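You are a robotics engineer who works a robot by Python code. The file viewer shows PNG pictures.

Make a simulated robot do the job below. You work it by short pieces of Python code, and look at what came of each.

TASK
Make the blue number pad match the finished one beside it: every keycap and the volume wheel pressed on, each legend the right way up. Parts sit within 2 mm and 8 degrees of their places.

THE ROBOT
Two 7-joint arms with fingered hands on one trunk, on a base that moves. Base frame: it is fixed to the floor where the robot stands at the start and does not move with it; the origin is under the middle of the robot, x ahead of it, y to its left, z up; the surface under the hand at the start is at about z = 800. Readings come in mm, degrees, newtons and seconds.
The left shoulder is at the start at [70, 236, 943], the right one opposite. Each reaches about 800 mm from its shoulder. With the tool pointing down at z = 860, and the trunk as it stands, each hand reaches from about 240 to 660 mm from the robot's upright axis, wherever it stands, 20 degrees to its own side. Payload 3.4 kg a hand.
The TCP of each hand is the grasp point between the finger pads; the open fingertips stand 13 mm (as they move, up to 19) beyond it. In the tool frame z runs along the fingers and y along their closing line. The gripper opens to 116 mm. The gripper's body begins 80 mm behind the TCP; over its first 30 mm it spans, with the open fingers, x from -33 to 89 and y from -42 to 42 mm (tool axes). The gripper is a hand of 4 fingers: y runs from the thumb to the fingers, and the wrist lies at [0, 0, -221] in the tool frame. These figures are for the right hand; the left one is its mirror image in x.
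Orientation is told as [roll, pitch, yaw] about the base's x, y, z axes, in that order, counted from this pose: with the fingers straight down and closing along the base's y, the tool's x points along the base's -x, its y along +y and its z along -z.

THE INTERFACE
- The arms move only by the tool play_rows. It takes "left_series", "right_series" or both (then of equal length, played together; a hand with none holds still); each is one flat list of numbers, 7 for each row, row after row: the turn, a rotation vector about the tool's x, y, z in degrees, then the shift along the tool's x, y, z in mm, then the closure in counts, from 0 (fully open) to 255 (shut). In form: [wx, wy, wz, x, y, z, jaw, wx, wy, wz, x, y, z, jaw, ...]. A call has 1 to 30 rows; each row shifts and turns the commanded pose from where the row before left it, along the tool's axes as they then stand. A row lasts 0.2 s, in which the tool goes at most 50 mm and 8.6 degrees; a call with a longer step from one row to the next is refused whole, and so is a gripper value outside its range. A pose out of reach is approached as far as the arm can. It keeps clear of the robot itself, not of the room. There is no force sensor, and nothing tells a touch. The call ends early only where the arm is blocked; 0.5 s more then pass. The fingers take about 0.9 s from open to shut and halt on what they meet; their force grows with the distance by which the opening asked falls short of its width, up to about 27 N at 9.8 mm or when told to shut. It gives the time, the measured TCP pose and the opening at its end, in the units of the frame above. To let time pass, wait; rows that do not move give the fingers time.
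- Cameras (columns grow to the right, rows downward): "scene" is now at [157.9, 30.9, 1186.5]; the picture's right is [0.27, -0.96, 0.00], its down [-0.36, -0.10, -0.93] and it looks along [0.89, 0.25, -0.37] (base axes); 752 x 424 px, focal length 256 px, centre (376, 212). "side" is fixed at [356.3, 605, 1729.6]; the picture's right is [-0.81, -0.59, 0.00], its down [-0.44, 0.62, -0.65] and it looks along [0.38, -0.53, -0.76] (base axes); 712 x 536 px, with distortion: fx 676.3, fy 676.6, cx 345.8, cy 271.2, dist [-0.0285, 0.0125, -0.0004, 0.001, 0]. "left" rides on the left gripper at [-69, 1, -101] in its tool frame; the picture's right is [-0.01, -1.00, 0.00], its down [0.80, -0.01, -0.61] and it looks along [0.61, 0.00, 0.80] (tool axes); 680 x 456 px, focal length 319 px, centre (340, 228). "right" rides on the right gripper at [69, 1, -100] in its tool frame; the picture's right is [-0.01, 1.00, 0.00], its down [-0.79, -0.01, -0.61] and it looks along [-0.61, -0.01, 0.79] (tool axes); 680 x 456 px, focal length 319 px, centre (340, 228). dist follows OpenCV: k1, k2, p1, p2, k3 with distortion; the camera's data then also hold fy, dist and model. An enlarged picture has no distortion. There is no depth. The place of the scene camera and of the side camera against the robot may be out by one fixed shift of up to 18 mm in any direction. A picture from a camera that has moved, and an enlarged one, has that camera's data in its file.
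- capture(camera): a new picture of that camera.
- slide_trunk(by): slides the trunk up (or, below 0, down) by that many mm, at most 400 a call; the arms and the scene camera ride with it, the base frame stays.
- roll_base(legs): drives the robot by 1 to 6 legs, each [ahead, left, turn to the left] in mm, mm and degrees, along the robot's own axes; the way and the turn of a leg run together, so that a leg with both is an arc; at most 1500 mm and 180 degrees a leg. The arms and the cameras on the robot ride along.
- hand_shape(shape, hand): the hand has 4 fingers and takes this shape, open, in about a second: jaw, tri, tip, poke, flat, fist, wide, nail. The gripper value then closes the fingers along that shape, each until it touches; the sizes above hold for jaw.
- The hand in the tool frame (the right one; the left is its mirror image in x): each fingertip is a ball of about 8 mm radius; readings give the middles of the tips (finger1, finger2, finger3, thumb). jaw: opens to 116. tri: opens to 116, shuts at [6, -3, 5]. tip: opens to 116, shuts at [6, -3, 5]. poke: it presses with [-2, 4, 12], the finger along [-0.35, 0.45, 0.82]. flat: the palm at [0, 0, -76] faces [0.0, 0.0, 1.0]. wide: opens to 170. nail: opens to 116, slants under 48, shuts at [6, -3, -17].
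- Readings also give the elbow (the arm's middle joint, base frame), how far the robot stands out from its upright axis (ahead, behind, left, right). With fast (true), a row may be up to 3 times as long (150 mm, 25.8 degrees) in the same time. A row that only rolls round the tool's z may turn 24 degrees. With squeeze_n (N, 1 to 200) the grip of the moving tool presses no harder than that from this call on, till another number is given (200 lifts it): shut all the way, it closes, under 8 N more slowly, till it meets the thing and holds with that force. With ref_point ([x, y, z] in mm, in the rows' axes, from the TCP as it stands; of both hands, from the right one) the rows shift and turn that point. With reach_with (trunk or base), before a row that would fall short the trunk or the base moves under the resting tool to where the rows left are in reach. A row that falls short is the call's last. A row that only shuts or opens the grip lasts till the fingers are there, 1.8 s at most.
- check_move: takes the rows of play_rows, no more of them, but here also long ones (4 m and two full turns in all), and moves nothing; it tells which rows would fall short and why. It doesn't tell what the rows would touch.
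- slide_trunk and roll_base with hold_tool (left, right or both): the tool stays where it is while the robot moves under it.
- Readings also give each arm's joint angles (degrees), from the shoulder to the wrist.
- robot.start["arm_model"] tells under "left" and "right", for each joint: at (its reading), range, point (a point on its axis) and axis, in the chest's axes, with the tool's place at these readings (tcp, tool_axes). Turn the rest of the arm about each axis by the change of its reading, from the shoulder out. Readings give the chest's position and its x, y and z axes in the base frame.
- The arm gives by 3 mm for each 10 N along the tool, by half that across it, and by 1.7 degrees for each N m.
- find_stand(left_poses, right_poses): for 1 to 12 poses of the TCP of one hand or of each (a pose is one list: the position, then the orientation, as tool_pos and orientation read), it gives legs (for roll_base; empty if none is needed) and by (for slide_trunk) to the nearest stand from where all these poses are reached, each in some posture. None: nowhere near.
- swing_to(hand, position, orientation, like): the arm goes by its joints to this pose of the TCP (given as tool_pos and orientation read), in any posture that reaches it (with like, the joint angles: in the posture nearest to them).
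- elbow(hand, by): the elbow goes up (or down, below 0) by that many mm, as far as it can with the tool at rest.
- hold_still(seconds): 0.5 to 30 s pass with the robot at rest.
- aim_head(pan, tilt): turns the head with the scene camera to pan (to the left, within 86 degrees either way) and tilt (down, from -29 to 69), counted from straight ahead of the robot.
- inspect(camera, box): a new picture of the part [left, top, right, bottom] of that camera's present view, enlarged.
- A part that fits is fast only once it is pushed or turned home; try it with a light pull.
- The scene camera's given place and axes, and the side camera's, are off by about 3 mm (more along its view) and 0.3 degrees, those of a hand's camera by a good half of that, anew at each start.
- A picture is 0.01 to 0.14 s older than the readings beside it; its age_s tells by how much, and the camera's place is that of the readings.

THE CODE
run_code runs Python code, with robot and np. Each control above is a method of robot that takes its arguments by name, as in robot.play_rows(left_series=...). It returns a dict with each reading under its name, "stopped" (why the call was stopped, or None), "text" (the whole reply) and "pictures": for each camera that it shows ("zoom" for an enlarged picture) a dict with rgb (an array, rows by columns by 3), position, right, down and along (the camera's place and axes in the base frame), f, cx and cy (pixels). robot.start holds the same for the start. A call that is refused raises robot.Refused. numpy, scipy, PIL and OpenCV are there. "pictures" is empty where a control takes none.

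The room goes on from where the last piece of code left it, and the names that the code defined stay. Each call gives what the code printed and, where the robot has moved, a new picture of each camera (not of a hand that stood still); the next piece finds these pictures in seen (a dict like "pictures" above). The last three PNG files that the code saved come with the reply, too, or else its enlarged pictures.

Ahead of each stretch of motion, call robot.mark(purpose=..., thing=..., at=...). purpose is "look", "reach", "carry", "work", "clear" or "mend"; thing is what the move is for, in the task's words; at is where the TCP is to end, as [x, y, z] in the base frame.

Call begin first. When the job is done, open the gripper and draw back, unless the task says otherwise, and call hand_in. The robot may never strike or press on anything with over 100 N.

Request:
begin()

```text
The code runs in /workdir/runs/start0.
time_s: 0.0
left_tool_pos: [370.2, 297.1, 1063.7]
left_orientation: [-0.1, 0.0, -0.1]
left_finger_gap: 115.9
left_shape: jaw
left_fingertips: [[-18.9, 66.1, 5.0], [18.4, 65.2, 4.7], [18.2, -65.9, 5.7], [-19.5, -65.7, 5.4]]
left_joint angles: [167.7, 46.5, -131.2, 87.0, -44.0, 115.2, -58.1]
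left_elbow: [135.4, 421.8, 1136.5]
right_tool_pos: [438.9, -127.3, 1113.0]
right_orientation: [0.0, 0.1, 0.1]
right_finger_gap: 115.7
right_shape: jaw
right_fingertips: [[18.6, 66.3, 4.5], [-19.5, 66.3, 4.5], [-19.4, -65.7, 5.3], [18.9, -66.3, 5.5]]
right_joint angles: [154.6, 8.2, -132.0, 50.1, 153.3, -115.1, -58.5]
right_elbow: [204.0, -255.1, 1183.3]
trunk travel left (down, up): [-450.0, 490.0]
robot x, y, heading: [-2.3, -2.9, -0.1]
stands out: [488.0, 263.0, 497.0, 330.0]
chest position: [1.7, 0.9, 943.9]
chest axes: [[1.0, 0.0, -0.0021], [0.0, 1.0, -0.0008], [0.0021, 0.0008, 1.0]]
head pan, tilt: [15.9, 21.9]
at 0 s; pictures: scene, right, left, side
```

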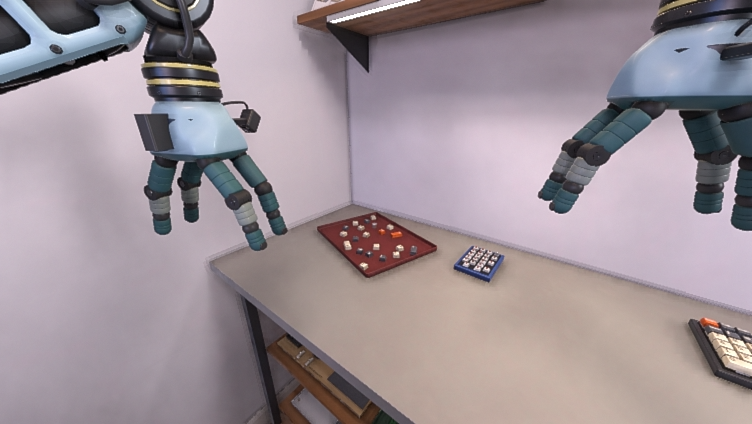

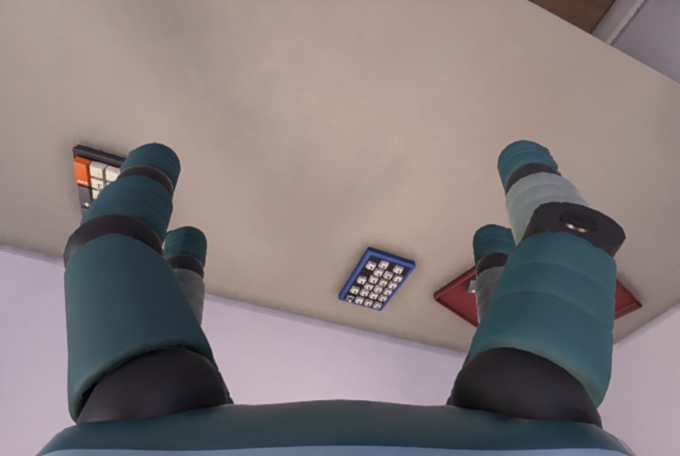

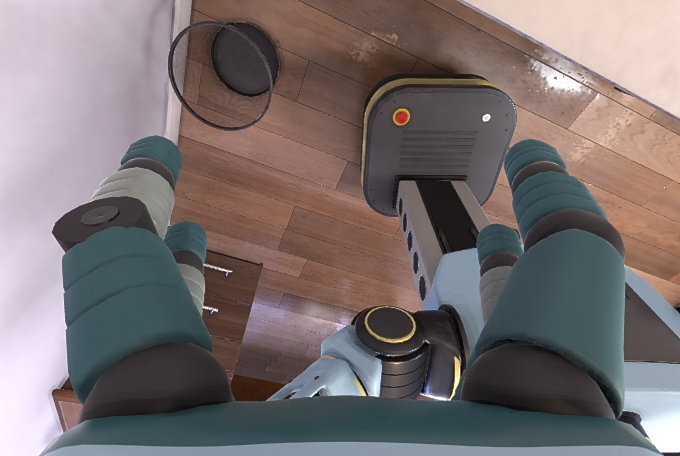

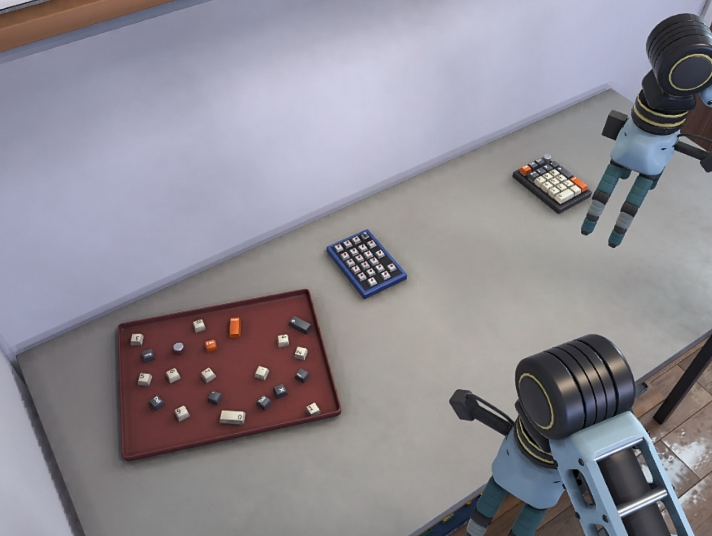

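```python
from PIL import Image
import cv2
print({k:(v if k not in('pictures','text') else None) for k,v in robot.start.items()})
def save(p,n): Image.fromarray(np.asarray(p['rgb']).astype(np.uint8)).save(n)
Z={}
for n,box in [('tray',[105,280,355,470]),('blue',[310,220,430,310]),('fin',[495,140,615,230])]:
    r=robot.inspect(camera='side',box=box); Z[n]=r['pictures']['zoom']; save(Z[n],n+'.png')
    print({k:v for k,v in Z[n].items() if k!='rgb'},Z[n]['rgb'].shape)
```

```text
{'stopped': None, 'text': None, 'time_s': 0.0, 'left_tool_pos': [370.2, 297.1, 1063.7], 'left_orientation': [-0.1, 0.0, -0.1], 'left_finger_gap': 115.9, 'left_shape': 'jaw', 'left_fingertips': [[-18.9, 66.1, 5.0], [18.4, 65.2, 4.7], [18.2, -65.9, 5.7], [-19.5, -65.7, 5.4]], 'left_joint angles': [167.7, 46.5, -131.2, 87.0, -44.0, 115.2, -58.1], 'left_elbow': [135.4, 421.8, 1136.5], 'right_tool_pos': [438.9, -127.3, 1113.0], 'right_orientation': [0.0, 0.1, 0.1], 'right_finger_gap': 115.7, 'right_shape': 'jaw', 'right_fingertips': [[18.6, 66.3, 4.5], [-19.5, 66.3, 4.5], [-19.4, -65.7, 5.3], [18.9, -66.3, 5.5]], 'right_joint angles': [154.6, 8.2, -132.0, 50.1, 153.3, -115.1, -58.5], 'right_elbow': [204.0, -255.1, 1183.3], 'trunk travel left (down, up)': [-450.0, 490.0], 'robot x, y, heading': [-2.3, -2.9, -0.1], 'stands out': [488.0, 263.0, 497.0, 330.0], 'chest position': [1.7, 0.9, 943.9], 'chest axes': [[1.0, 0.0, -0.0021], [0.0, 1.0, -0.0008], [0.0021, 0.0008, 1.0]], 'head pan, tilt': [15.9, 21.9], 'pictures': None, 'arm_model': {'left': {'at': [167.67, 46.54, -131.24, 86.99, -44.04, 115.23, -58.08], 'range': [[-66.0, 170.0], [-23.0, 147.0], [-147.0, 147.0], [2.0, 144.0], [-164.0, 164.0], [-115.0, 115.0], [-172.0, 172.0]], 'point': [[68.0, 168.4, 0.4], [68.0, 235.3, 0.4], [80.0, 294.9, 55.6], [129.6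, 418.9, 195.7], [207.0, 394.0, 256.0], [365.2, 295.2, 344.4], [365.4, 295.2, 289.4]], 'axis': [[0.0, -1.0, -0.0008], [-0.9774, -0.0002, 0.2115], [-0.1455, -0.7254, -0.6728], [0.6337, 0.4539, -0.6264], [-0.7664, 0.4786, -0.4284], [0.5288, 0.8488, 0.0023], [-0.0033, -0.0007, 1.0]], 'slides': [False, False, False, False, False, False, False], 'tcp': [365.9, 295.3, 123.0], 'tool_axes': [[-1.0, 0.0, -0.0033], [0.0, 1.0, 0.0007], [0.0033, 0.0007, -1.0]]}, 'right': {'at': [154.56, 8.23, -131.96, 50.07, 153.29, -115.12, -58.48], 'range': [[-66.0, 170.0], [-23.0, 147.0], [-147.0, 147.0], [2.0, 144.0], [-164.0, 164.0], [-115.0, 115.0], [-172.0, 172.0]], 'point': [[68.0, -169.9, 0.1], [68.0, -236.8, 0.0], [102.7, -248.6, 73.4], [202.4, -255.1, 239.3], [274.6, -225.9, 304.1], [433.5, -128.5, 392.6], [433.8, -128.4, 337.6]], 'axis': [[0.0, -1.0, -0.0008], [0.9039, 0.0003, -0.4277], [0.4233, -0.1439, 0.8945], [-0.6312, 0.6614, 0.4051], [0.7701, 0.4721, 0.429], [0.5222, -0.8528, 0.001], [0.0047, 0.0017, -1.0]], 'slides': [False, False, False, False, False, False, False], 'tcp': [434.5, -128.1, 171.2], 'tool_axes': [[-1.0, 0.0007, -0.0047], [0.0007, 1.0, 0.0017], [0.0047, 0.0017, -1.0]]}}}
{'position': array([ 356.3,  605. , 1729.6]), 'right': array([-0.8109, -0.5852,  0.    ]), 'down': array([-0.4442,  0.6155, -0.651 ]), 'along': array([ 0.381 , -0.5279, -0.759 ]), 'f': 1905.1, 'cx': 684.5, 'cy': -24.8, 'age_s': 0.11} (539, 712, 3)
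{'position': array([ 356.3,  605. , 1729.6]), 'right': array([-0.8109, -0.5852,  0.    ]), 'down': array([-0.4442,  0.6155, -0.651 ]), 'along': array([ 0.381 , -0.5279, -0.759 ]), 'f': 4010.1, 'cx': 212.5, 'cy': 306.2, 'age_s': 0.11} (539, 712, 3)
{'position': array([ 356.3,  605. , 1729.6]), 'right': array([-0.8109, -0.5852,  0.    ]), 'down': array([-0.4442,  0.6155, -0.651 ]), 'along': array([ 0.381 , -0.5279, -0.759 ]), 'f': 3985.1, 'cx': -880.0, 'cy': 778.5, 'age_s': 0.11} (539, 712, 3)
at 0 s; pictures: tray.png, blue.png, fin.png
```

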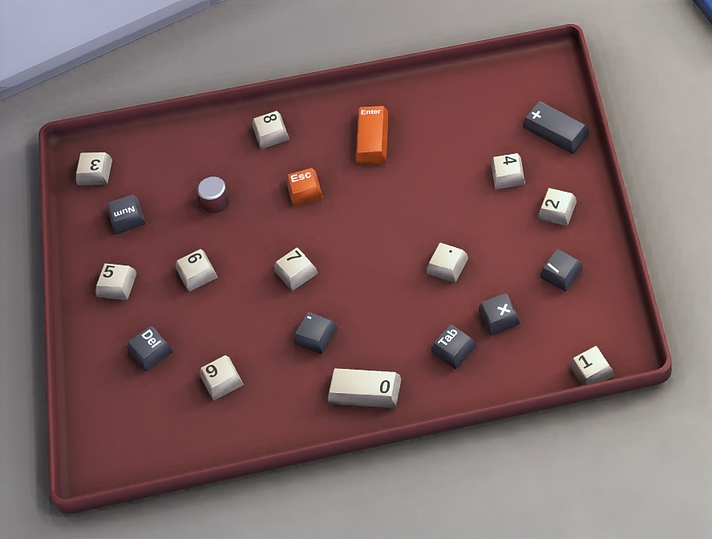

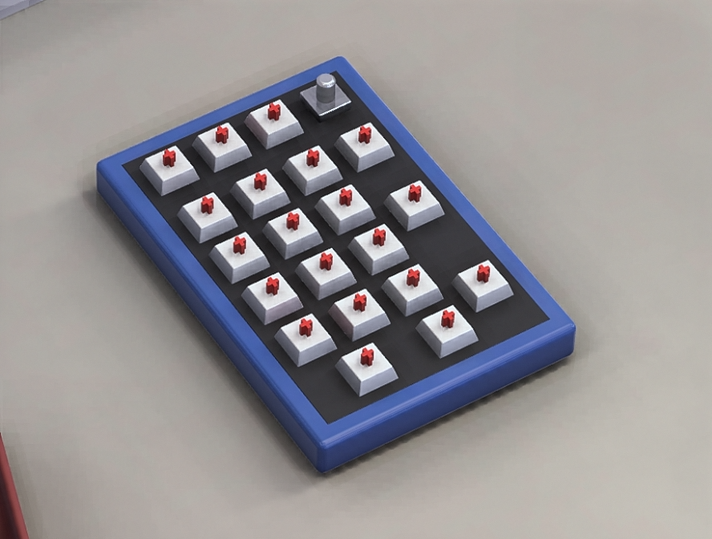

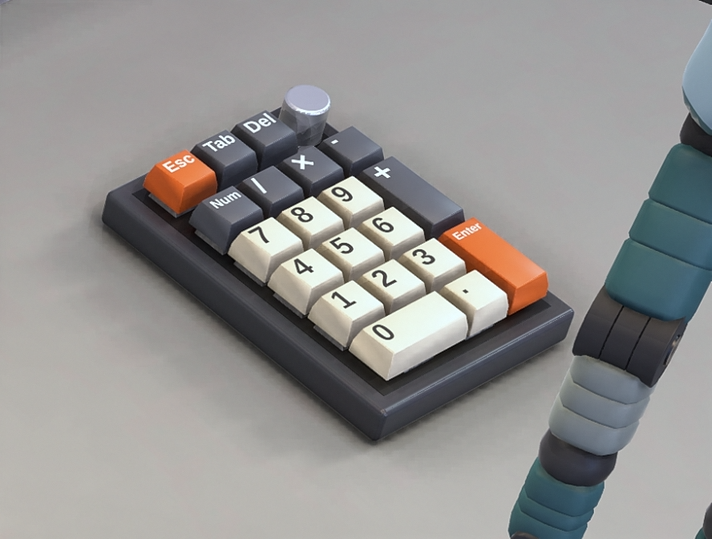

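```python
def ray(p,u,v):
    d=np.array(p['along'])+np.array(p['right'])*(u-p['cx'])/p['f']+np.array(p['down'])*(v-p['cy'])/p['f']
    return np.array(p['position'],float),d/np.linalg.norm(d)
def hit(p,u,v,z):
    o,d=ray(p,u,v); return o+d*(z-o[2])/d[2]
def proj(p,X):
    X=np.asarray(X,float)-np.array(p['position']); z=X@np.array(p['along'])
    return np.stack([p['cx']+p['f']*(X@np.array(p['right']))/z,p['cy']+p['f']*(X@np.array(p['down']))/z],-1)
def tri(obs):
    A=np.zeros((3,3));b=np.zeros(3)
    for p,u,v in obs:
        o,d=ray(p,u,v);M=np.eye(3)-np.outer(d,d);A+=M;b+=M@o
    X=np.linalg.solve(A,b)
    return X,[np.round(proj(p,X)-[u,v],1) for p,u,v in obs]
for n,cam,box in [('s_tray','scene',[310,200,445,285]),('s_blue','scene',[430,235,530,291]),('r_blue','right',[325,235,430,320])]:
    r=robot.inspect(camera=cam,box=box); Z[n]=r['pictures']['zoom']; save(Z[n],n+'.png')
    print({k:v for k,v in Z[n].items() if k!='rgb'},Z[n]['rgb'].shape)
for u,v in [(45,128),(578,28),(668,370),(62,505)]: print(hit(Z['tray'],u,v,812))
for u,v in [(98,163),(340,57),(575,325),(322,447)]: print(hit(Z['blue'],u,v,812))
for u,v in [(108,195),(570,308),(383,410)]: print(hit(Z['fin'],u,v,812))
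S=robot.start['pictures']['side']
print({k:v for k,v in S.items() if k!='rgb'})
for u,v in [(15,355),(610,90),(420,533),(640,385),(75,530)]: print(hit(S,u,v,800))
```

```text
{'position': array([ 157.9,   30.9, 1186.5]), 'right': array([ 2.737e-01, -9.618e-01,  2.000e-04]), 'down': array([-0.3603, -0.1027, -0.9272]), 'along': array([ 0.8918,  0.2537, -0.3746]), 'f': 1276.4, 'cx': 368.5, 'cy': 59.9, 'age_s': 0.022} (424, 752, 3)
{'position': array([ 157.9,   30.9, 1186.5]), 'right': array([ 2.737e-01, -9.618e-01,  2.000e-04]), 'down': array([-0.3603, -0.1027, -0.9272]), 'along': array([ 0.8918,  0.2537, -0.3746]), 'f': 1924.2, 'cx': -406.1, 'cy': -171.5, 'age_s': 0.022} (424, 752, 3)
{'position': array([ 370.3, -126. , 1212.7]), 'right': array([0.0094, 1.    , 0.0025]), 'down': array([ 0.7945, -0.009 ,  0.6072]), 'along': array([ 0.6072, -0.0038, -0.7946]), 'f': 1712.7, 'cx': 138.8, 'cy': -37.6, 'age_s': 0.025} (456, 680, 3)
[1054.86508074  285.91027423  812.        ]
[845.211578    40.38546448 812.        ]
[660.11424818 199.24438515 812.        ]
[866.26378239 443.43571584 812.        ]
[880.12607172 -59.94745091 812.        ]
[ 845.17292357 -141.74740315  812.        ]
[724.29606632 -90.8769918  812.        ]
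[759.15647679  -7.94232901 812.        ]
[ 695.0336774  -450.06614108  812.        ]
[ 542.46476099 -489.29893676  812.        ]
[ 573.06181763 -406.46107795  812.        ]
{'position': array([ 356.3,  605. , 1729.6]), 'right': array([-0.8109, -0.5852,  0.    ]), 'down': array([-0.4442,  0.6155, -0.651 ]), 'along': array([ 0.381 , -0.5279, -0.759 ]), 'f': 676.3, 'cx': 345.8, 'cy': 271.2, 'fy': 676.6, 'dist': array([-0.0285,  0.0125, -0.0004,  0.001 ,  0.    ]), 'model': 'radial', 'age_s': 0.11}
[1156.29249642  421.89138006  800.        ]
[ 647.67593851 -860.24904462  800.        ]
[466.71096378 279.6502172  800.        ]
[ 306.53351281 -121.62661531  800.        ]
[850.28887866 551.47675024 800.        ]
at 0 s; pictures: s_tray.png, s_blue.png, r_blue.png
```

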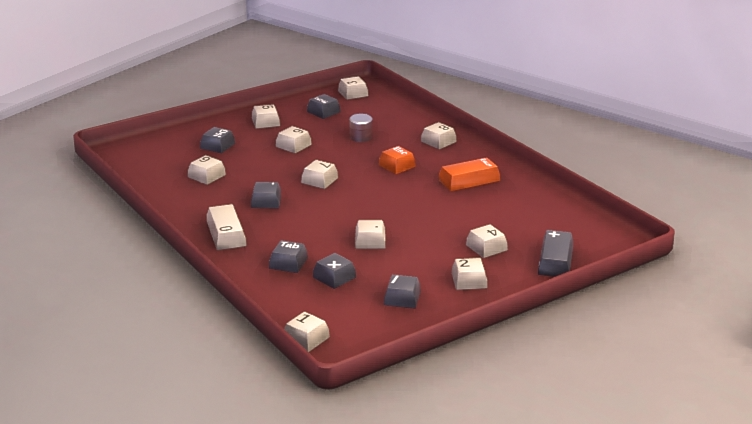

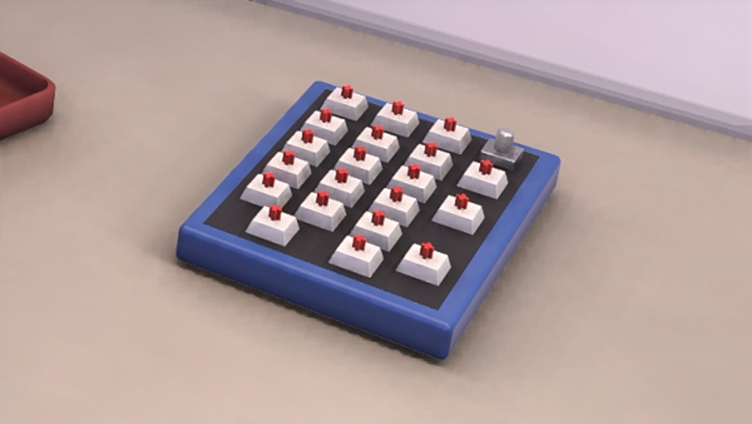

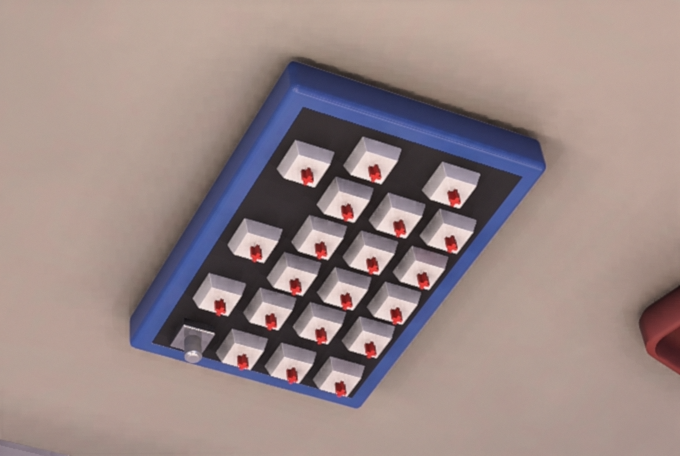

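```python
for n,cam,box in [('s_under','scene',[190,240,516,424]),('sd_under','side',[380,300,712,536])]:
    r=robot.inspect(camera=cam,box=box); Z[n]=r['pictures']['zoom']; save(Z[n],n+'.png')
    print({k:v for k,v in Z[n].items() if k!='rgb'},Z[n]['rgb'].shape)
L=robot.start['pictures']['left']
print({k:v for k,v in L.items() if k!='rgb'})
for u,v in [(365,85),(400,74),(480,76),(515,105),(495,200),(365,205)]: print(hit(L,u,v,250))
for u,v in [(455,0),(680,112)]: print(hit(L,u,v,800))
print(hit(L,230,60,0))
```

```text
{'position': array([ 157.9,   30.9, 1186.5]), 'right': array([ 2.737e-01, -9.618e-01,  2.000e-04]), 'down': array([-0.3603, -0.1027, -0.9272]), 'along': array([ 0.8918,  0.2537, -0.3746]), 'f': 589.6, 'cx': 429.0, 'cy': -64.5, 'age_s': 0.022} (424, 752, 3)
{'position': array([ 356.3,  605. , 1729.6]), 'right': array([-0.8109, -0.5852,  0.    ]), 'down': array([-0.4442,  0.6155, -0.651 ]), 'along': array([ 0.381 , -0.5279, -0.759 ]), 'f': 1436.3, 'cx': -72.7, 'cy': -45.2, 'age_s': 0.11} (539, 712, 3)
{'position': array([ 440.4,  297.9, 1166.6]), 'right': array([ 0.0087, -1.    ,  0.0013]), 'down': array([-0.7942, -0.0061,  0.6077]), 'along': array([-0.6077, -0.0063, -0.7942]), 'f': 319.3, 'cx': 340.0, 'cy': 228.0, 'age_s': 0.022}
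[224.34425456 227.52606984 250.        ]
[252.35133861 136.62245162 250.        ]
[249.26817545 -76.09293137 250.        ]
[ 175.48473144 -194.50270225  250.        ]
[-137.39409257 -233.75354934  250.        ]
[-161.07147592  205.83563517  250.        ]
[429.21431559 189.76935434 800.        ]
[328.31124999 -88.70959345 800.        ]
[238.53772979 655.30864837   0.        ]
at 0 s; pictures: s_under.png, sd_under.png
```

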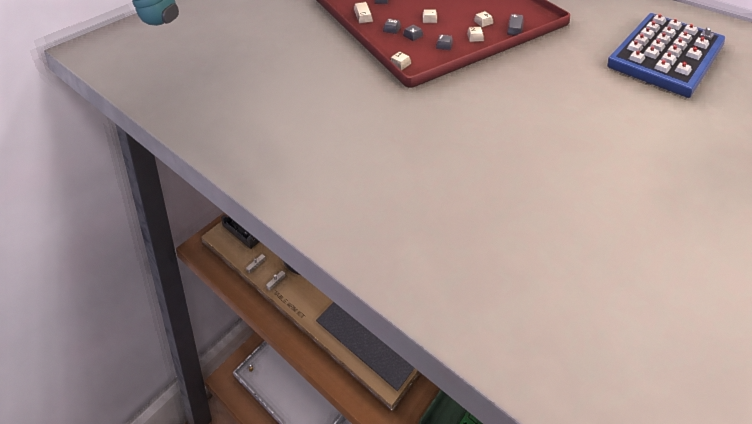

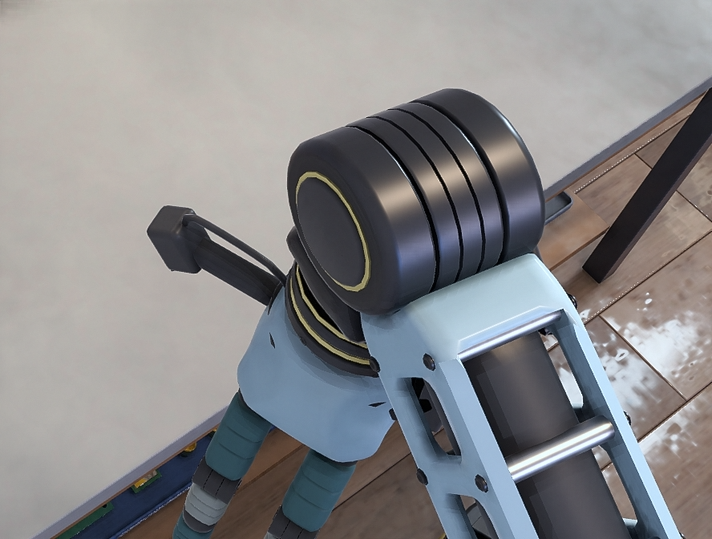

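```python
ED=np.array([0.928,-0.371,0]);ED/=np.linalg.norm(ED);EL=np.array([-ED[1],ED[0],0])
def dl(X): X=np.asarray(X); return np.round([X@ED,X@EL,X[2]],0)
print('leg',dl(hit(Z['sd_under'],598,280,0)))
for z in (100,200,300,400,500,600):
    print(z,dl(hit(Z['s_under'],178,252,z)),dl(hit(Z['s_under'],370,422,z)),'|',dl(hit(Z['s_under'],206,380,z)),dl(hit(Z['s_under'],255,423,z)),'|',dl(hit(Z['sd_under'],608,228,z)),dl(hit(Z['sd_under'],130,535,z)))
robot.mark(purpose='look',thing='room under the desk for the base')
r=robot.aim_head(pan=-5,tilt=62)
print(r['text'])
```

```text
leg [ 401. -548.    0.]
100 [ 527. 1059.  100.] [543. 523. 100.] | [418. 789. 100.] [429. 669. 100.] | [ 427. -546.  100.] [449. 210. 100.]
200 [491. 970. 200.] [506. 483. 200.] | [392. 724. 200.] [402. 615. 200.] | [ 408. -470.  200.] [428. 240. 200.]
300 [455. 880. 300.] [468. 443. 300.] | [366. 660. 300.] [375. 562. 300.] | [ 388. -393.  300.] [407. 269. 300.]
400 [419. 791. 400.] [431. 403. 400.] | [340. 595. 400.] [348. 508. 400.] | [ 368. -317.  400.] [386. 299. 400.]
500 [383. 702. 500.] [393. 362. 500.] | [314. 531. 500.] [321. 455. 500.] | [ 349. -241.  500.] [365. 329. 500.]
600 [347. 612. 600.] [355. 322. 600.] | [288. 466. 600.] [294. 401. 600.] | [ 329. -165.  600.] [344. 358. 600.]
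time_s: 1.5
left_tool_pos: [369.9, 297.1, 1063.4]
left_orientation: [-0.1, 0.0, -0.1]
left_finger_gap: 115.9
left_shape: jaw
left_fingertips: [[-18.9, 66.1, 5.0], [18.4, 65.2, 4.7], [18.2, -65.9, 5.7], [-19.5, -65.7, 5.4]]
left_joint angles: [167.7, 46.6, -131.2, 87.1, -44.0, 115.2, -58.0]
left_elbow: [135.4, 421.8, 1136.5]
right_tool_pos: [439.0, -127.2, 1112.9]
right_orientation: [0.0, 0.1, 0.1]
right_finger_gap: 115.7
right_shape: jaw
right_fingertips: [[18.6, 66.3, 4.5], [-19.5, 66.3, 4.5], [-19.4, -65.7, 5.3], [18.9, -66.3, 5.5]]
right_joint angles: [154.5, 8.2, -131.9, 49.9, 153.2, -115.2, -58.5]
right_elbow: [204.0, -255.1, 1183.3]
trunk travel left (down, up): [-450.0, 490.0]
robot x, y, heading: [-2.3, -2.9, -0.1]
stands out: [489.0, 263.0, 497.0, 330.0]
chest position: [1.7, 0.8, 943.9]
chest axes: [[1.0, 0.0, -0.0021], [0.0, 1.0, -0.0008], [0.0021, 0.0008, 1.0]]
head pan, tilt: [-5.0, 62.1]
at 1 s; pictures: scene, side
```

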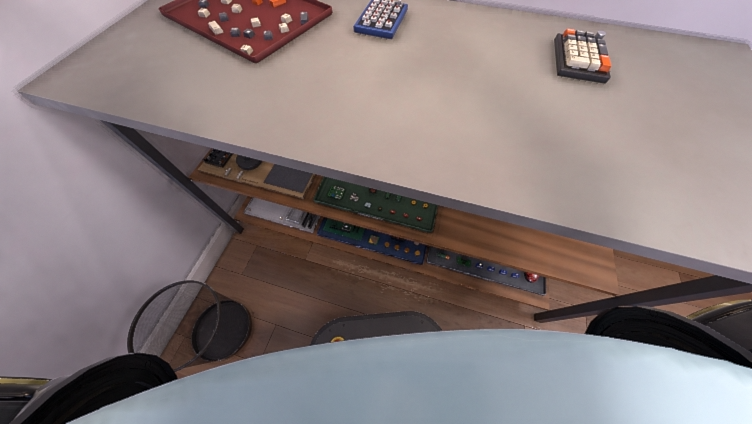

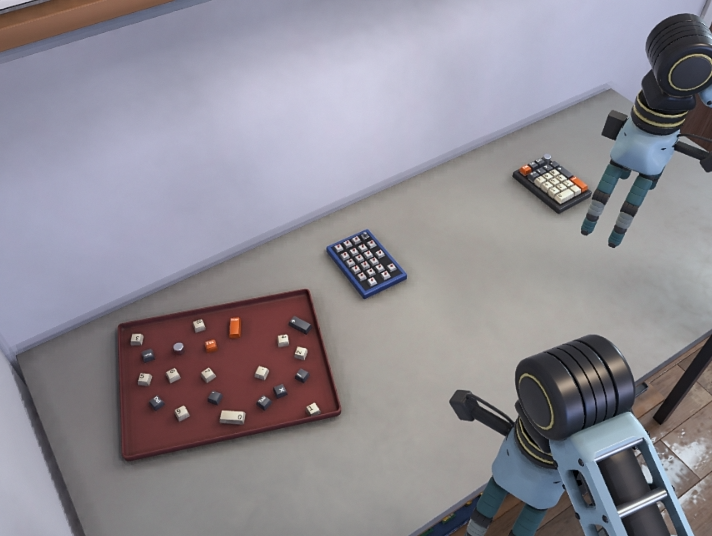

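```python
SC=seen['scene']
print({k:v for k,v in SC.items() if k!='rgb'})
print('leg feet',dl(hit(SC,238,233,0)),dl(hit(SC,535,320,0)))
for z in (100,150,200,300,400,500):
    print(z,'upper',dl(hit(SC,191,177,z)),dl(hit(SC,617,292,z)),'lower',dl(hit(SC,229,213,z)),dl(hit(SC,545,306,z)))
print('stand',dl(hit(SC,221,330,20)), dl(hit(SC,175,322,300)),dl(hit(L,245,58,20)),dl(hit(L,222,75,300)))
X,e=tri([(SC,175,322),(L,222,75)]);print(X,dl(X),e)
X,e=tri([(SC,221,330),(L,245,58)]);print(X,dl(X),e)
print('desk',dl(hit(SC,20,91,800)),dl(hit(SC,400,186,800)),dl(hit(SC,750,268,800)))
r=robot.inspect(camera='scene',box=[120,130,640,424]); Z['u2']=r['pictures']['zoom']; save(Z['u2'],'u2.png')
r=robot.inspect(camera='scene',box=[520,15,650,90]); Z['s_fin']=r['pictures']['zoom']; save(Z['s_fin'],'s_fin.png')
def reds(p,amin=20):
    a=np.asarray(p['rgb']).astype(int)
    m=((a[...,0]-a[...,1]>70)&(a[...,0]-a[...,2]>60)&(a[...,0]>100)).astype(np.uint8)
    n,l,st,c=cv2.connectedComponentsWithStats(m)
    return [(c[i],st[i]) for i in range(1,n) if st[i,4]>amin]
for n in ('blue','s_blue','r_blue'):
    print(n,[(np.round(c,1).tolist(),s[4]) for c,s in reds(Z[n])])
```

```text
{'position': array([ 124.8,   -5.4, 1119.8]), 'right': array([-0.0866, -0.9962,  0.001 ]), 'down': array([-0.8814,  0.0761, -0.4663]), 'along': array([ 0.4644, -0.0412, -0.8846]), 'f': 255.9, 'cx': 376.0, 'cy': 212.0, 'age_s': 0.03}
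leg feet [386. 804.   0.] [ 397. -548.    0.]
100 upper [ 556. 1110.  100.] [ 568. -798.  100.] lower [436. 827. 100.] [ 434. -531.  100.]
150 upper [ 535. 1058.  150.] [ 546. -757.  150.] lower [421. 788. 150.] [ 418. -503.  150.]
200 upper [ 513. 1006.  200.] [ 524. -716.  200.] lower [405. 750. 200.] [ 403. -475.  200.]
300 upper [470. 901. 300.] [ 480. -634.  300.] lower [374. 673. 300.] [ 372. -419.  300.]
400 upper [427. 796. 400.] [ 436. -551.  400.] lower [343. 596. 400.] [ 341. -363.  400.]
500 upper [384. 691. 500.] [ 391. -469.  500.] lower [311. 519. 500.] [ 310. -307.  500.]
stand [ -1. 637.  20.] [  9. 627. 300.] [  8. 649.  20.] [ 19. 643. 300.]
[247.1956167  604.22903098 262.28531662] [  5. 653. 262.] [array([ 0.6, -0.4]), array([-0.4,  0.6])]
[240.29392268 611.51467462 -19.24237126] [ -4. 657. -19.] [array([ 0.4, -0.3]), array([-0.3,  0.4])]
desk [331. 804. 800.] [332.  68. 800.] [ 340. -387.  800.]
blue [([273.9, 108.2], np.int32(85)), ([221.8, 131.0], np.int32(82)), ([365.0, 131.0], np.int32(83)), ([169.4, 154.6], np.int32(88)), ([312.8, 154.1], np.int32(80)), ([260.2, 177.7], np.int32(83)), ([414.9, 189.4], np.int32(79)), ([345.9, 193.7], np.int32(85)), ([207.4, 201.6], np.int32(84)), ([292.8, 217.8], np.int32(93)), ([379.3, 233.5], np.int32(85)), ([239.6, 241.8], np.int32(92)), ([326.1, 258.0], np.int32(93)), ([483.5, 269.8], np.int32(92)), ([413.2, 273.7], np.int32(82)), ([272.5, 282.5], np.int32(93)), ([359.8, 298.7], np.int32(88)), ([448.0, 315.8], np.int32(100)), ([305.7, 323.9], np.int32(96)), ([367.3, 353.6], np.int32(98))]
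s_blue [([27.9, 100.0], np.int32(508)), ([347.0, 89.6], np.int32(86)), ([397.9, 106.2], np.int32(104)), ([325.9, 114.0], np.int32(102)), ([449.7, 122.4], np.int32(95)), ([377.5, 130.4], np.int32(110)), ([307.7, 134.3], np.int32(103)), ([430.8, 147.4], np.int32(104)), ([359.9, 151.5], np.int32(102)), ([288.3, 155.2], np.int32(100)), ([485.9, 165.5], np.int32(111)), ([413.9, 169.4], np.int32(110)), ([341.7, 173.5], np.int32(106)), ([268.6, 177.8], np.int32(109)), ([397.1, 191.9], np.int32(97)), ([322.5, 196.2], np.int32(102)), ([462.0, 199.5], np.int32(121)), ([275.1, 210.7], np.int32(123)), ([378.1, 215.9], np.int32(113)), ([358.9, 241.1], np.int32(142)), ([426.7, 248.6], np.int32(132))]
r_blue [([374.5, 173.9], np.int32(128)), ([306.8, 177.3], np.int32(125)), ([453.7, 198.6], np.int32(129)), ([346.9, 213.5], np.int32(116)), ([399.5, 229.7], np.int32(112)), ([450.7, 245.2], np.int32(120)), ([320.5, 251.5], np.int32(114)), ([255.4, 254.3], np.int32(117)), ([372.4, 266.7], np.int32(108)), ([423.0, 281.8], np.int32(109)), ([295.1, 288.4], np.int32(100)), ([345.9, 302.5], np.int32(109)), ([219.5, 308.2], np.int32(118)), ([396.1, 316.7], np.int32(113)), ([270.8, 322.9], np.int32(107)), ([661.2, 342.1], np.int32(345)), ([320.6, 337.1], np.int32(108)), ([370.2, 350.9], np.int32(105)), ([242.4, 362.9], np.int32(103)), ([291.9, 376.7], np.int32(93)), ([340.3, 389.7], np.int32(98))]
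at 1 s; pictures: u2.png, s_fin.png
```

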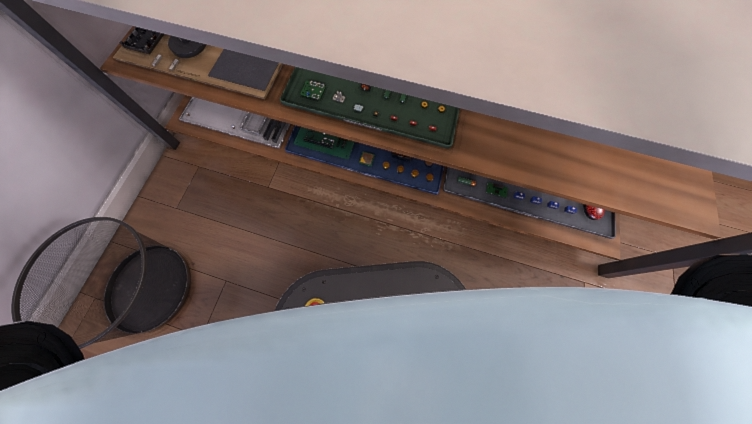

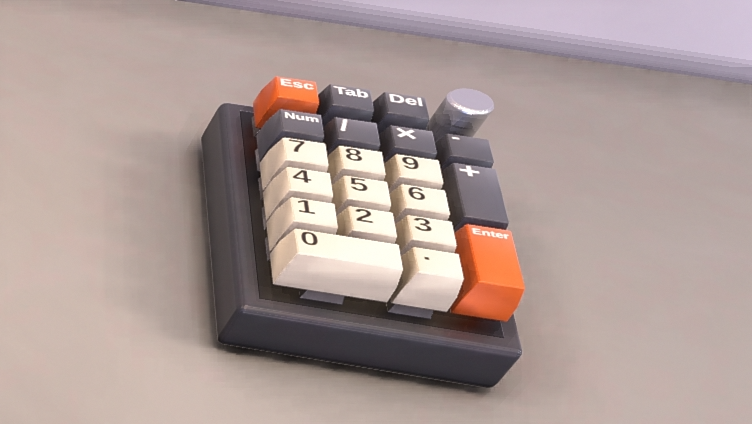

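```python
from scipy.optimize import least_squares
from scipy.spatial.transform import Rotation as Rot
GRID={'Esc':(0,0),'Tab':(0,1),'Del':(0,2),'Num':(1,0),'/':(1,1),'x':(1,2),'-':(1,3),'7':(2,0),'8':(2,1),'9':(2,2),'+':(2.5,3),'4':(3,0),'5':(3,1),'6':(3,2),'1':(4,0),'2':(4,1),'3':(4,2),'Enter':(4.5,3),'0':(5,0.5),'.':(5,2)}
def gridpts(x,y,z,psi,p,gap,names=None):
    up=np.array([np.cos(psi),np.sin(psi),0]);rt=np.array([np.sin(psi),-np.cos(psi),0])
    G=dict(GRID);G['wheel']=(0,3)
    return np.array([np.array([x,y,z])+up*((2.5-G[n][0])*p+(gap if G[n][0]==0 else 0))+rt*(G[n][1]-1.5)*p for n in (names or GRID)])
obs={n:np.array([c for c,s in reds(Z[n]) if s[4]<200]) for n in ('blue','s_blue','r_blue')}
for n in obs:
    q=np.array([802,-75,825,np.radians(-23),19.05,0.])
    P=proj(Z[n],gridpts(*q)); off=obs[n].mean(0)-P.mean(0)
    idx=[np.argmin(np.linalg.norm(P+off-o,axis=1)) for o in obs[n]]
    f=lambda w:(proj(Z[n],gridpts(w[0],w[1],w[2],w[3],19.05,w[4]))[idx]-obs[n]).ravel()
    s=least_squares(f,[802,-75,825,np.radians(-23),0]); print(n,len(set(idx)),s.x[:3].round(1),np.degrees(s.x[3]).round(2),s.x[4].round(2),np.abs(s.fun).max().round(2))
r=robot.inspect(camera='right',box=[440,120,600,300]); save(r['pictures']['zoom'],'a.png')
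r=robot.inspect(camera='side',box=[115,300,235,390]); Z['t1']=r['pictures']['zoom']; save(Z['t1'],'b.png')
r=robot.inspect(camera='side',box=[135,360,255,450]); Z['t2']=r['pictures']['zoom']; save(Z['t2'],'c.png')
```

```text
blue 20 [801.2 -75.6 820.2] -23.19 3.84 0.45
s_blue 20 [799.8 -76.1 817.5] -23.09 3.56 0.61
r_blue 20 [799.9 -64.4 824. ] -23.31 3.63 0.66
at 1 s; pictures: a.png, b.png, c.png
```

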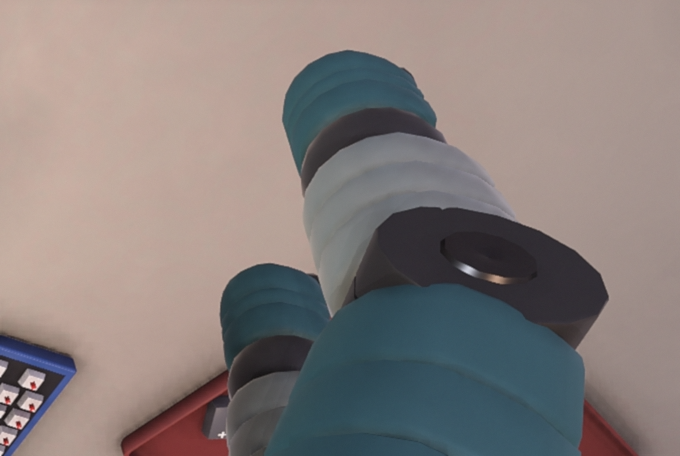

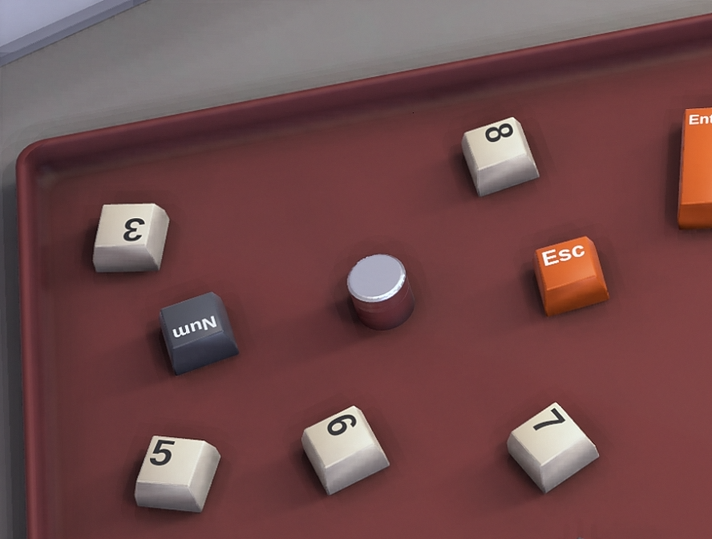

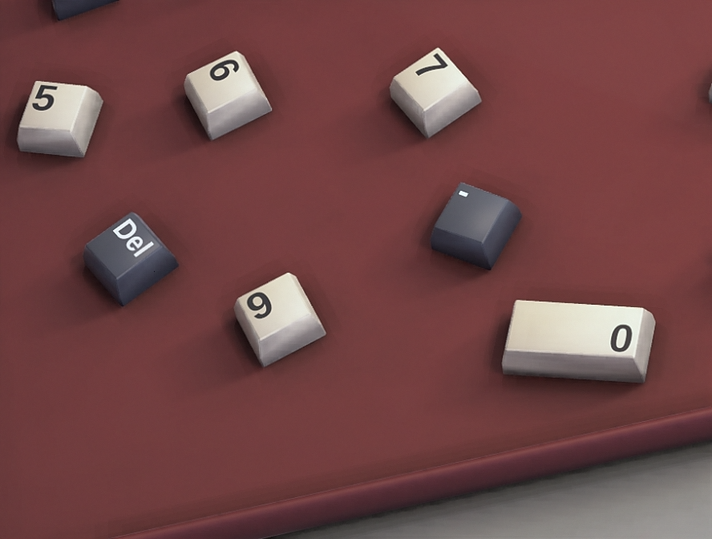

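```python
AM=robot.start['arm_model']
def fk(q,side='right',allp=False):
    m=AM[side];R=np.eye(3);t=np.zeros(3);P=[];A=[]
    for i in range(7):
        a=np.array(m['axis'][i]);a=a/np.linalg.norm(a);p=np.array(m['point'][i])
        P.append(R@p+t);A.append(R@a)
        Ri=Rot.from_rotvec(a*np.radians(q[i]-m['at'][i])).as_matrix()
        t=t+R@(p-Ri@p);R=R@Ri
    T=R@np.array(m['tcp'])+t;RT=R@np.array(m['tool_axes']).T
    return (T,RT,np.array(P),np.array(A)) if allp else (T,RT)
R0=np.diag([-1.,1,-1])
def ori2R(o): return Rot.from_euler('xyz',o,degrees=True).as_matrix()@R0
def R2ori(R): return Rot.from_matrix(R@R0).as_euler('xyz',degrees=True)
def ik(T,R,q0,side='right',w=0.02):
    rg=np.array(AM[side]['range'])
    def f(q):
        t,r=fk(q,side); return np.r_[t-T,200*Rot.from_matrix(r@R.T).as_rotvec(),w*(q-q0)]
    s=least_squares(f,np.clip(q0,rg[:,0]+1,rg[:,1]-1),bounds=(rg[:,0],rg[:,1]))
    return s.x,np.linalg.norm(s.fun[:6])
SH=np.array([0,11,4.])
TP={'3':(93,163),'Num':(124,208),'wheel':(211,187),'8':(268,124),'Esc':(301,180),'Enter':(372,127),'+':(556,120),'4':(507,165),'2':(557,201),'5':(114,275),'6':(194,263),'7':(294,263),'.':(447,256),'/':(561,263),'x':(498,307),'Tab':(452,339),'-':(314,326),'Del':(148,341),'9':(219,370),'0':(364,380),'1':(591,358)}
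for n,(u,v) in TP.items():
    X=hit(Z['tray'],u,v,808)+SH; print(n,X.round(0),dl(X))
print('pad',dl(np.array([800,-64.4,824])))
print('wall',dl(hit(Z['tray'],0,98,796)+SH),dl(hit(Z['tray'],215,3,796)+SH))
for u,v in [(45,128),(578,28),(668,370),(62,505)]: print(dl(hit(Z['tray'],u,v,808)+SH))
# base outline from two views
for u,v in [(313,337),(322,322),(340,316),(410,311),(430,317),(441,330)]:
    print([ (hit(SC,u,v,z)+SH).round(0)[:2] for z in (150,200,250,300)])
for u,v in [(368,100),(378,82),(400,74),(480,76),(500,88),(515,112)]:
    print([ (hit(L,u,v,z)).round(0)[:2] for z in (150,200,250,300)])
print(tri([(SC,338,339),(L,401,117)]))
```

```text
3 [1016.  296.  812.] [833. 652. 812.]
Num [978. 308. 812.] [794. 649. 812.]
wheel [947. 268. 812.] [780. 600. 812.]
8 [952. 216. 812.] [804. 554. 812.]
Esc [908. 234. 812.] [757. 554. 812.]
Enter [900. 181. 812.] [769. 502. 812.]
+ [814. 113. 812.] [714. 407. 812.]
4 [818. 155. 812.] [702. 447. 812.]
2 [778. 158. 812.] [664. 435. 812.]
5 [949. 342. 812.] [754. 670. 812.]
6 [918. 310. 812.] [737. 629. 812.]
7 [872. 277. 812.] [707. 581. 812.]
. [805. 223. 812.] [665. 506. 812.]
/ [750. 189. 812.] [626. 454. 812.]
x [761. 232. 812.] [620. 498. 812.]
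Tab [769. 262. 812.] [616. 529. 812.]
- [835. 301. 812.] [664. 589. 812.]
Del [903. 361. 812.] [704. 670. 812.]
9 [858. 351. 812.] [667. 644. 812.]
0 [791. 309. 812.] [619. 581. 812.]
1 [700. 227. 812.] [565. 471. 812.]
pad [767. 237. 824.]
wall [919. 682. 800.] [919. 541. 800.]
[873. 667. 812.]
[769. 360. 812.]
[537. 439. 812.]
[638. 744. 812.]
[array([173., 216.]), array([170., 205.]), array([168., 194.]), array([165., 183.])]
[array([218., 186.]), array([213., 177.]), array([208., 167.]), array([203., 158.])]
[array([232., 123.]), array([226., 117.]), array([221., 111.]), array([215., 105.])]
[array([ 227., -126.]), array([ 221., -119.]), array([ 216., -112.]), array([ 211., -105.])]
[array([ 201., -193.]), array([ 197., -183.]), array([ 193., -172.]), array([ 189., -162.])]
[array([ 157., -223.]), array([ 155., -211.]), array([ 153., -199.]), array([ 152., -188.])]
[array([158., 208.]), array([172., 213.]), array([186., 217.]), array([199., 221.])]
[array([209., 182.]), array([221., 187.]), array([232., 193.]), array([244., 199.])]
[array([232., 119.]), array([242., 128.]), array([252., 137.]), array([263., 145.])]
[array([ 228., -117.]), array([239., -96.]), array([249., -76.]), array([260., -56.])]
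[array([ 196., -186.]), array([ 208., -162.]), array([ 220., -139.]), array([ 232., -115.])]
[array([ 125., -256.]), array([ 141., -228.]), array([ 156., -201.]), array([ 172., -174.])]
(array([148.892533  , 113.90127309, 257.3072474 ]), [array([-2.5,  2.7]), array([ 2.9, -2.4])])
at 1 s; pictures: none, as the robot has not moved
```

```python
PSI=np.degrees(np.arctan2(ED[1],ED[0]))
def W(d,l,z): return ED*d+EL*l+np.array([0,0,z])
pts=[(833,652,815),(704,670,815),(565,471,815),(815,208,835),(720,266,835)]
for side in ('left','right'):
    try:
        r=robot.find_stand(**{side+'_poses':[list(W(*p))+[0,0,PSI] for p in pts]}); print(side,r['text'])
    except Exception as e: print(e)
rng=np.random.default_rng(0)
def best_ik(T,R,side,n=8):
    rg=np.array(AM[side]['range']);out=[]
    for i in range(n):
        q,e=ik(T,R,rg.mean(1)+rng.uniform(-.35,.35,7)*(rg[:,1]-rg[:,0]),side,w=0.002)
        if e<1: out.append((np.min(np.minimum(q-rg[:,0],rg[:,1]-q)),q))
    return max(out,key=lambda t:t[0]) if out else None
for h,d,l,zc in [(90,150,255,1080)]:
    Rb=Rot.from_euler('z',PSI+h,degrees=True).as_matrix();o=W(d,l,zc)
    for p in pts:
        for yaw in (0,90,180,270):
            b=best_ik(Rb.T@(W(*p)-o),Rb.T@ori2R([0,0,PSI+yaw]),'right',5)
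            print(h,p,yaw,None if b is None else (round(b[0]),b[1].round(0)))
for z in (500,700,900): print(dl(hit(L,262,265,z)),dl(hit(L,232,378,z)))
```

```text
left legs: None
by: None
right legs: None
by: None
90 (833, 652, 815) 0 (27, array([ 102.,   34.,  120.,   44., -125.,  -73.,  -71.]))
90 (833, 652, 815) 90 (19, array([  43.,   68.,  -18.,   44.,   59.,  -96., -126.]))
90 (833, 652, 815) 180 (22, array([ 76.,  30.,  80.,  44., 110.,  93., -73.]))
90 (833, 652, 815) 270 (31, array([ 80.,  77., -87.,  44.,  93., -84.,  57.]))
90 (704, 670, 815) 0 (9, array([  15.,   62.,    6.,   82.,   59., -106.,  -10.]))
90 (704, 670, 815) 90 (36, array([-30., 105.,   8.,  82., -73.,  70.,  85.]))
90 (704, 670, 815) 180 (29, array([ 48.,  85., -53.,  82., -93.,  86.,  -3.]))
90 (704, 670, 815) 270 (31, array([ 63.,  86., -69.,  82.,  89., -84.,  87.]))
90 (565, 471, 815) 0 (0, array([  61.,  128.,  -82.,  144.,  -91.,   67., -163.]))
90 (565, 471, 815) 90 (0, array([ 68., 128., -86., 144., -93.,  71., 107.]))
90 (565, 471, 815) 180 (0, array([ 48., 130., -74., 144., -88.,  60.,  17.]))
90 (565, 471, 815) 270 (0, array([123., -16., 121., 144.,  85.,  53., 153.]))
90 (815, 208, 835) 0 (26, array([144.,  54.,  76.,  92.,  57.,  59.,  40.]))
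90 (815, 208, 835) 90 (36, array([104.,  57.,  89.,  92.,  83.,  79., -58.]))
90 (815, 208, 835) 180 (30, array([ 138.,   55.,   78.,   92.,   62.,   63., -142.]))
90 (815, 208, 835) 270 (0, array([ -66.,   27.,   94.,   92., -112.,  105., -156.]))
90 (720, 266, 835) 0 (13, array([ 68.,  33.,  98., 120., 104., 102.,  27.]))
90 (720, 266, 835) 90 (0, array([ -56.,   15.,   92.,  120., -114.,  115.,   39.]))
90 (720, 266, 835) 180 (24, array([ 116.,   36.,   89.,  120., -101.,  -67.,   26.]))
90 (720, 266, 835) 270 (24, array([110.,  36.,  91., 120., -98., -72., -65.]))
[-383.  403.  500.] [-1057.   362.   500.]
[-178.  414.  700.] [-651.  385.  700.]
[ 26. 425. 900.] [-244.  409.  900.]
at 1 s; pictures: scene, side
```

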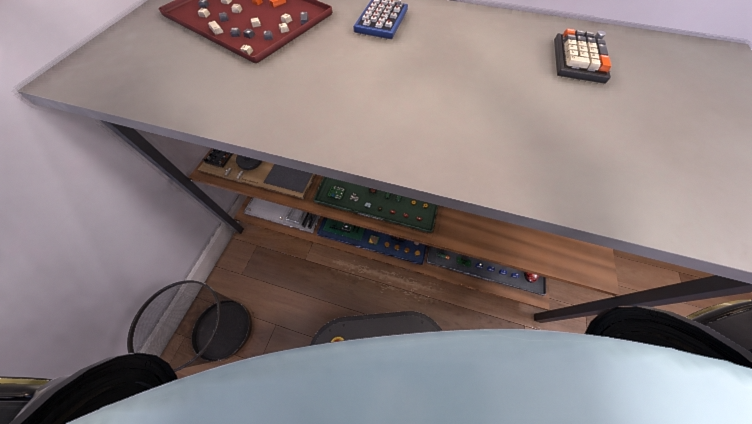

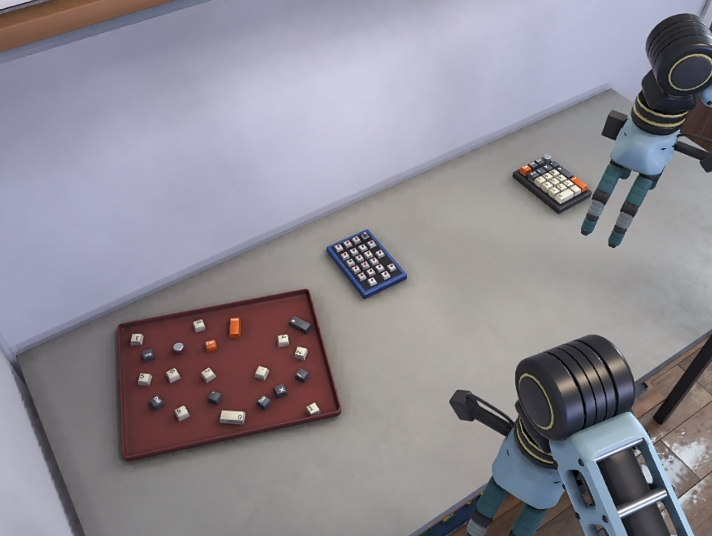

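```python
def ik_sw(T,R,phi,q0,side='right'):
    def f(q):
        t,r,P,A=fk(q,side,True)
        s,e,w=P[1],P[3],P[5];u=(w-s)/np.linalg.norm(w-s)
        up=np.array([0,0,1.])-u*u[2];up/=np.linalg.norm(up);lf=np.cross(up,u)
        v=e-s;v-=u*(v@u);v/=np.linalg.norm(v)
        return np.r_[t-T,200*Rot.from_matrix(r@R.T).as_rotvec(),100*(v-(up*np.cos(np.radians(phi))+lf*np.sin(np.radians(phi))))]
    s=least_squares(f,q0);return (s.x+180)%360-180,np.linalg.norm(s.fun)
h,d,l,zc=90,145,255,1124
Rb=Rot.from_euler('z',PSI+h,degrees=True).as_matrix();o=W(d,l,zc)
for phi,q0 in [(45,[130,40,70,90,60,70,0]),(75,[104,40,89,92,83,79,0]),(100,[80,40,100,92,100,90,0]),(-60,[60,110,-60,92,-80,70,0]),(-100,[60,100,-70,92,-100,95,0])]:
    print('phi',phi)
    for p in pts+[(714,407,860)]:
        q,e=ik_sw(Rb.T@(W(*p)-o),Rb.T@ori2R([0,0,PSI]),phi,np.array(q0,float))
        print('  ',p,q.round(0),round(e,1),dl(Rb@fk(q,'right',True)[2][3]+o))
S0=robot.start['pictures']['scene']
def hit_d(p,u,v,d):
    o,r=ray(p,u,v);return o+r*(d-o@ED)/(r@ED)
print('wall shelf',dl(hit_d(S0,368,37,919)),dl(hit_d(S0,369,72,919)),dl(hit_d(S0,530,5,919)))
zs=hit_d(S0,368,37,919)[2];print(dl(hit(S0,297,22,zs)))
```

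```text
phi 45
   (833, 652, 815) [ 96.  40. 131.  37.  48.  69. 113.] 0.0 [ 574.  520. 1128.]
   (704, 670, 815) [110.  12. 128.  79.  58.  56. 106.] 0.0 [ 462.  576. 1196.]
   (565, 471, 815) [124.  -4. 130. 140.  92.  42.  56.] 0.0 [ 383.  560. 1264.]
   (815, 208, 835) [143.  59.  81.  89.  59.  55.  40.] 0.0 [ 631.  389. 1219.]
   (720, 266, 835) [135.  42.  91. 117.  71.  47.  29.] 0.0 [ 585.  454. 1255.]
   (714, 407, 860) [128.  20. 106. 118.  67.  50.  55.] 0.0 [ 503.  523. 1269.]
phi 75
   (833, 652, 815) [ 86.  35. 109.  37.  78.  77. 109.] 0.0 [ 561.  530. 1099.]
   (704, 670, 815) [ 92.   3. 108.  79.  84.  73.  99.] 0.0 [ 422.  595. 1124.]
   (565, 471, 815) [ 99. -21. 117. 140. 103.  68.  60.] 0.0 [ 309.  586. 1155.]
   (815, 208, 835) [100.  59.  98.  89.  85.  74.  33.] 0.0 [ 632.  437. 1139.]
   (720, 266, 835) [100.  39. 100. 117.  91.  71.  24.] 0.0 [ 575.  516. 1154.]
   (714, 407, 860) [100.  14. 101. 118.  87.  74.  49.] 0.0 [ 476.  578. 1165.]
phi 100
   (833, 652, 815) [ 76.  33.  91.  37. 102.  84. 109.] 0.0 [ 556.  529. 1072.]
   (704, 670, 815) [ 75.   0.  90.  79. 104.  88. 100.] 0.0 [ 411.  588. 1056.]
   (565, 471, 815) [ 74. -29. 100. 140. 113.  90.  67.] 0.0 [ 276.  566. 1050.]
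   (815, 208, 835) [ 67.  55. 109.  89. 103.  90.  34.] 0.0 [ 621.  443. 1062.]
   (720, 266, 835) [ 73.  34. 105. 117. 105.  92.  27.] 0.0 [ 557.  524. 1056.]
   (714, 407, 860) [ 78.  11.  94. 118. 102.  94.  50.] 0.0 [ 463.  579. 1066.]
phi -60
   (833, 652, 815) [  93.   71. -124.   37.  -64.   73.  142.] 0.0 [ 632.  436. 1114.]
   (704, 670, 815) [-44. 106.  15.  79. -72.  64. 173.] 0.0 [ 643.  399. 1163.]
   (565, 471, 815) [  48.  124.  -82.  140.  -97.   55. -159.] 0.0 [ 625.  230. 1214.]
   (815, 208, 835) [  72.  147. -107.   89.  -72.   64.  115.] 0.0 [ 553.  116. 1182.]
   (720, 266, 835) [  68.  157. -106.  117.  -81.   59.  136.] 0.0 [ 516.   98. 1208.]
   (714, 407, 860) [ 58. 138. -88. 118. -78.  62. 158.] 0.0 [ 587.  168. 1221.]
phi -100
   (833, 652, 815) [  54.   70.  -49.   37. -102.   84.  143.] 0.0 [ 631.  426. 1072.]
   (704, 670, 815) [  16.   75.  -17.   79. -104.   88.  174.] 0.0 [ 644.  372. 1056.]
   (565, 471, 815) [ 110.  133. -123.  140. -113.   90. -169.] 0.0 [ 597.  168. 1050.]
   (815, 208, 835) [ 105.  153.  -96.   89. -103.   90.  116.] 0.0 [ 530.  100. 1062.]
   (720, 266, 835) [ 104.  165.  -99.  117. -105.   92.  134.] 0.0 [ 482.   76. 1056.]
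   (714, 407, 860) [ 105.  141. -102.  118. -102.   94.  158.] 0.0 [ 575.  136. 1066.]
wall shelf [ 919.  726. 1408.] [ 919.  723. 1305.] [ 919.  248. 1406.]
[ 676.  780. 1408.]
at 1 s; pictures: none, as the robot has not moved
```

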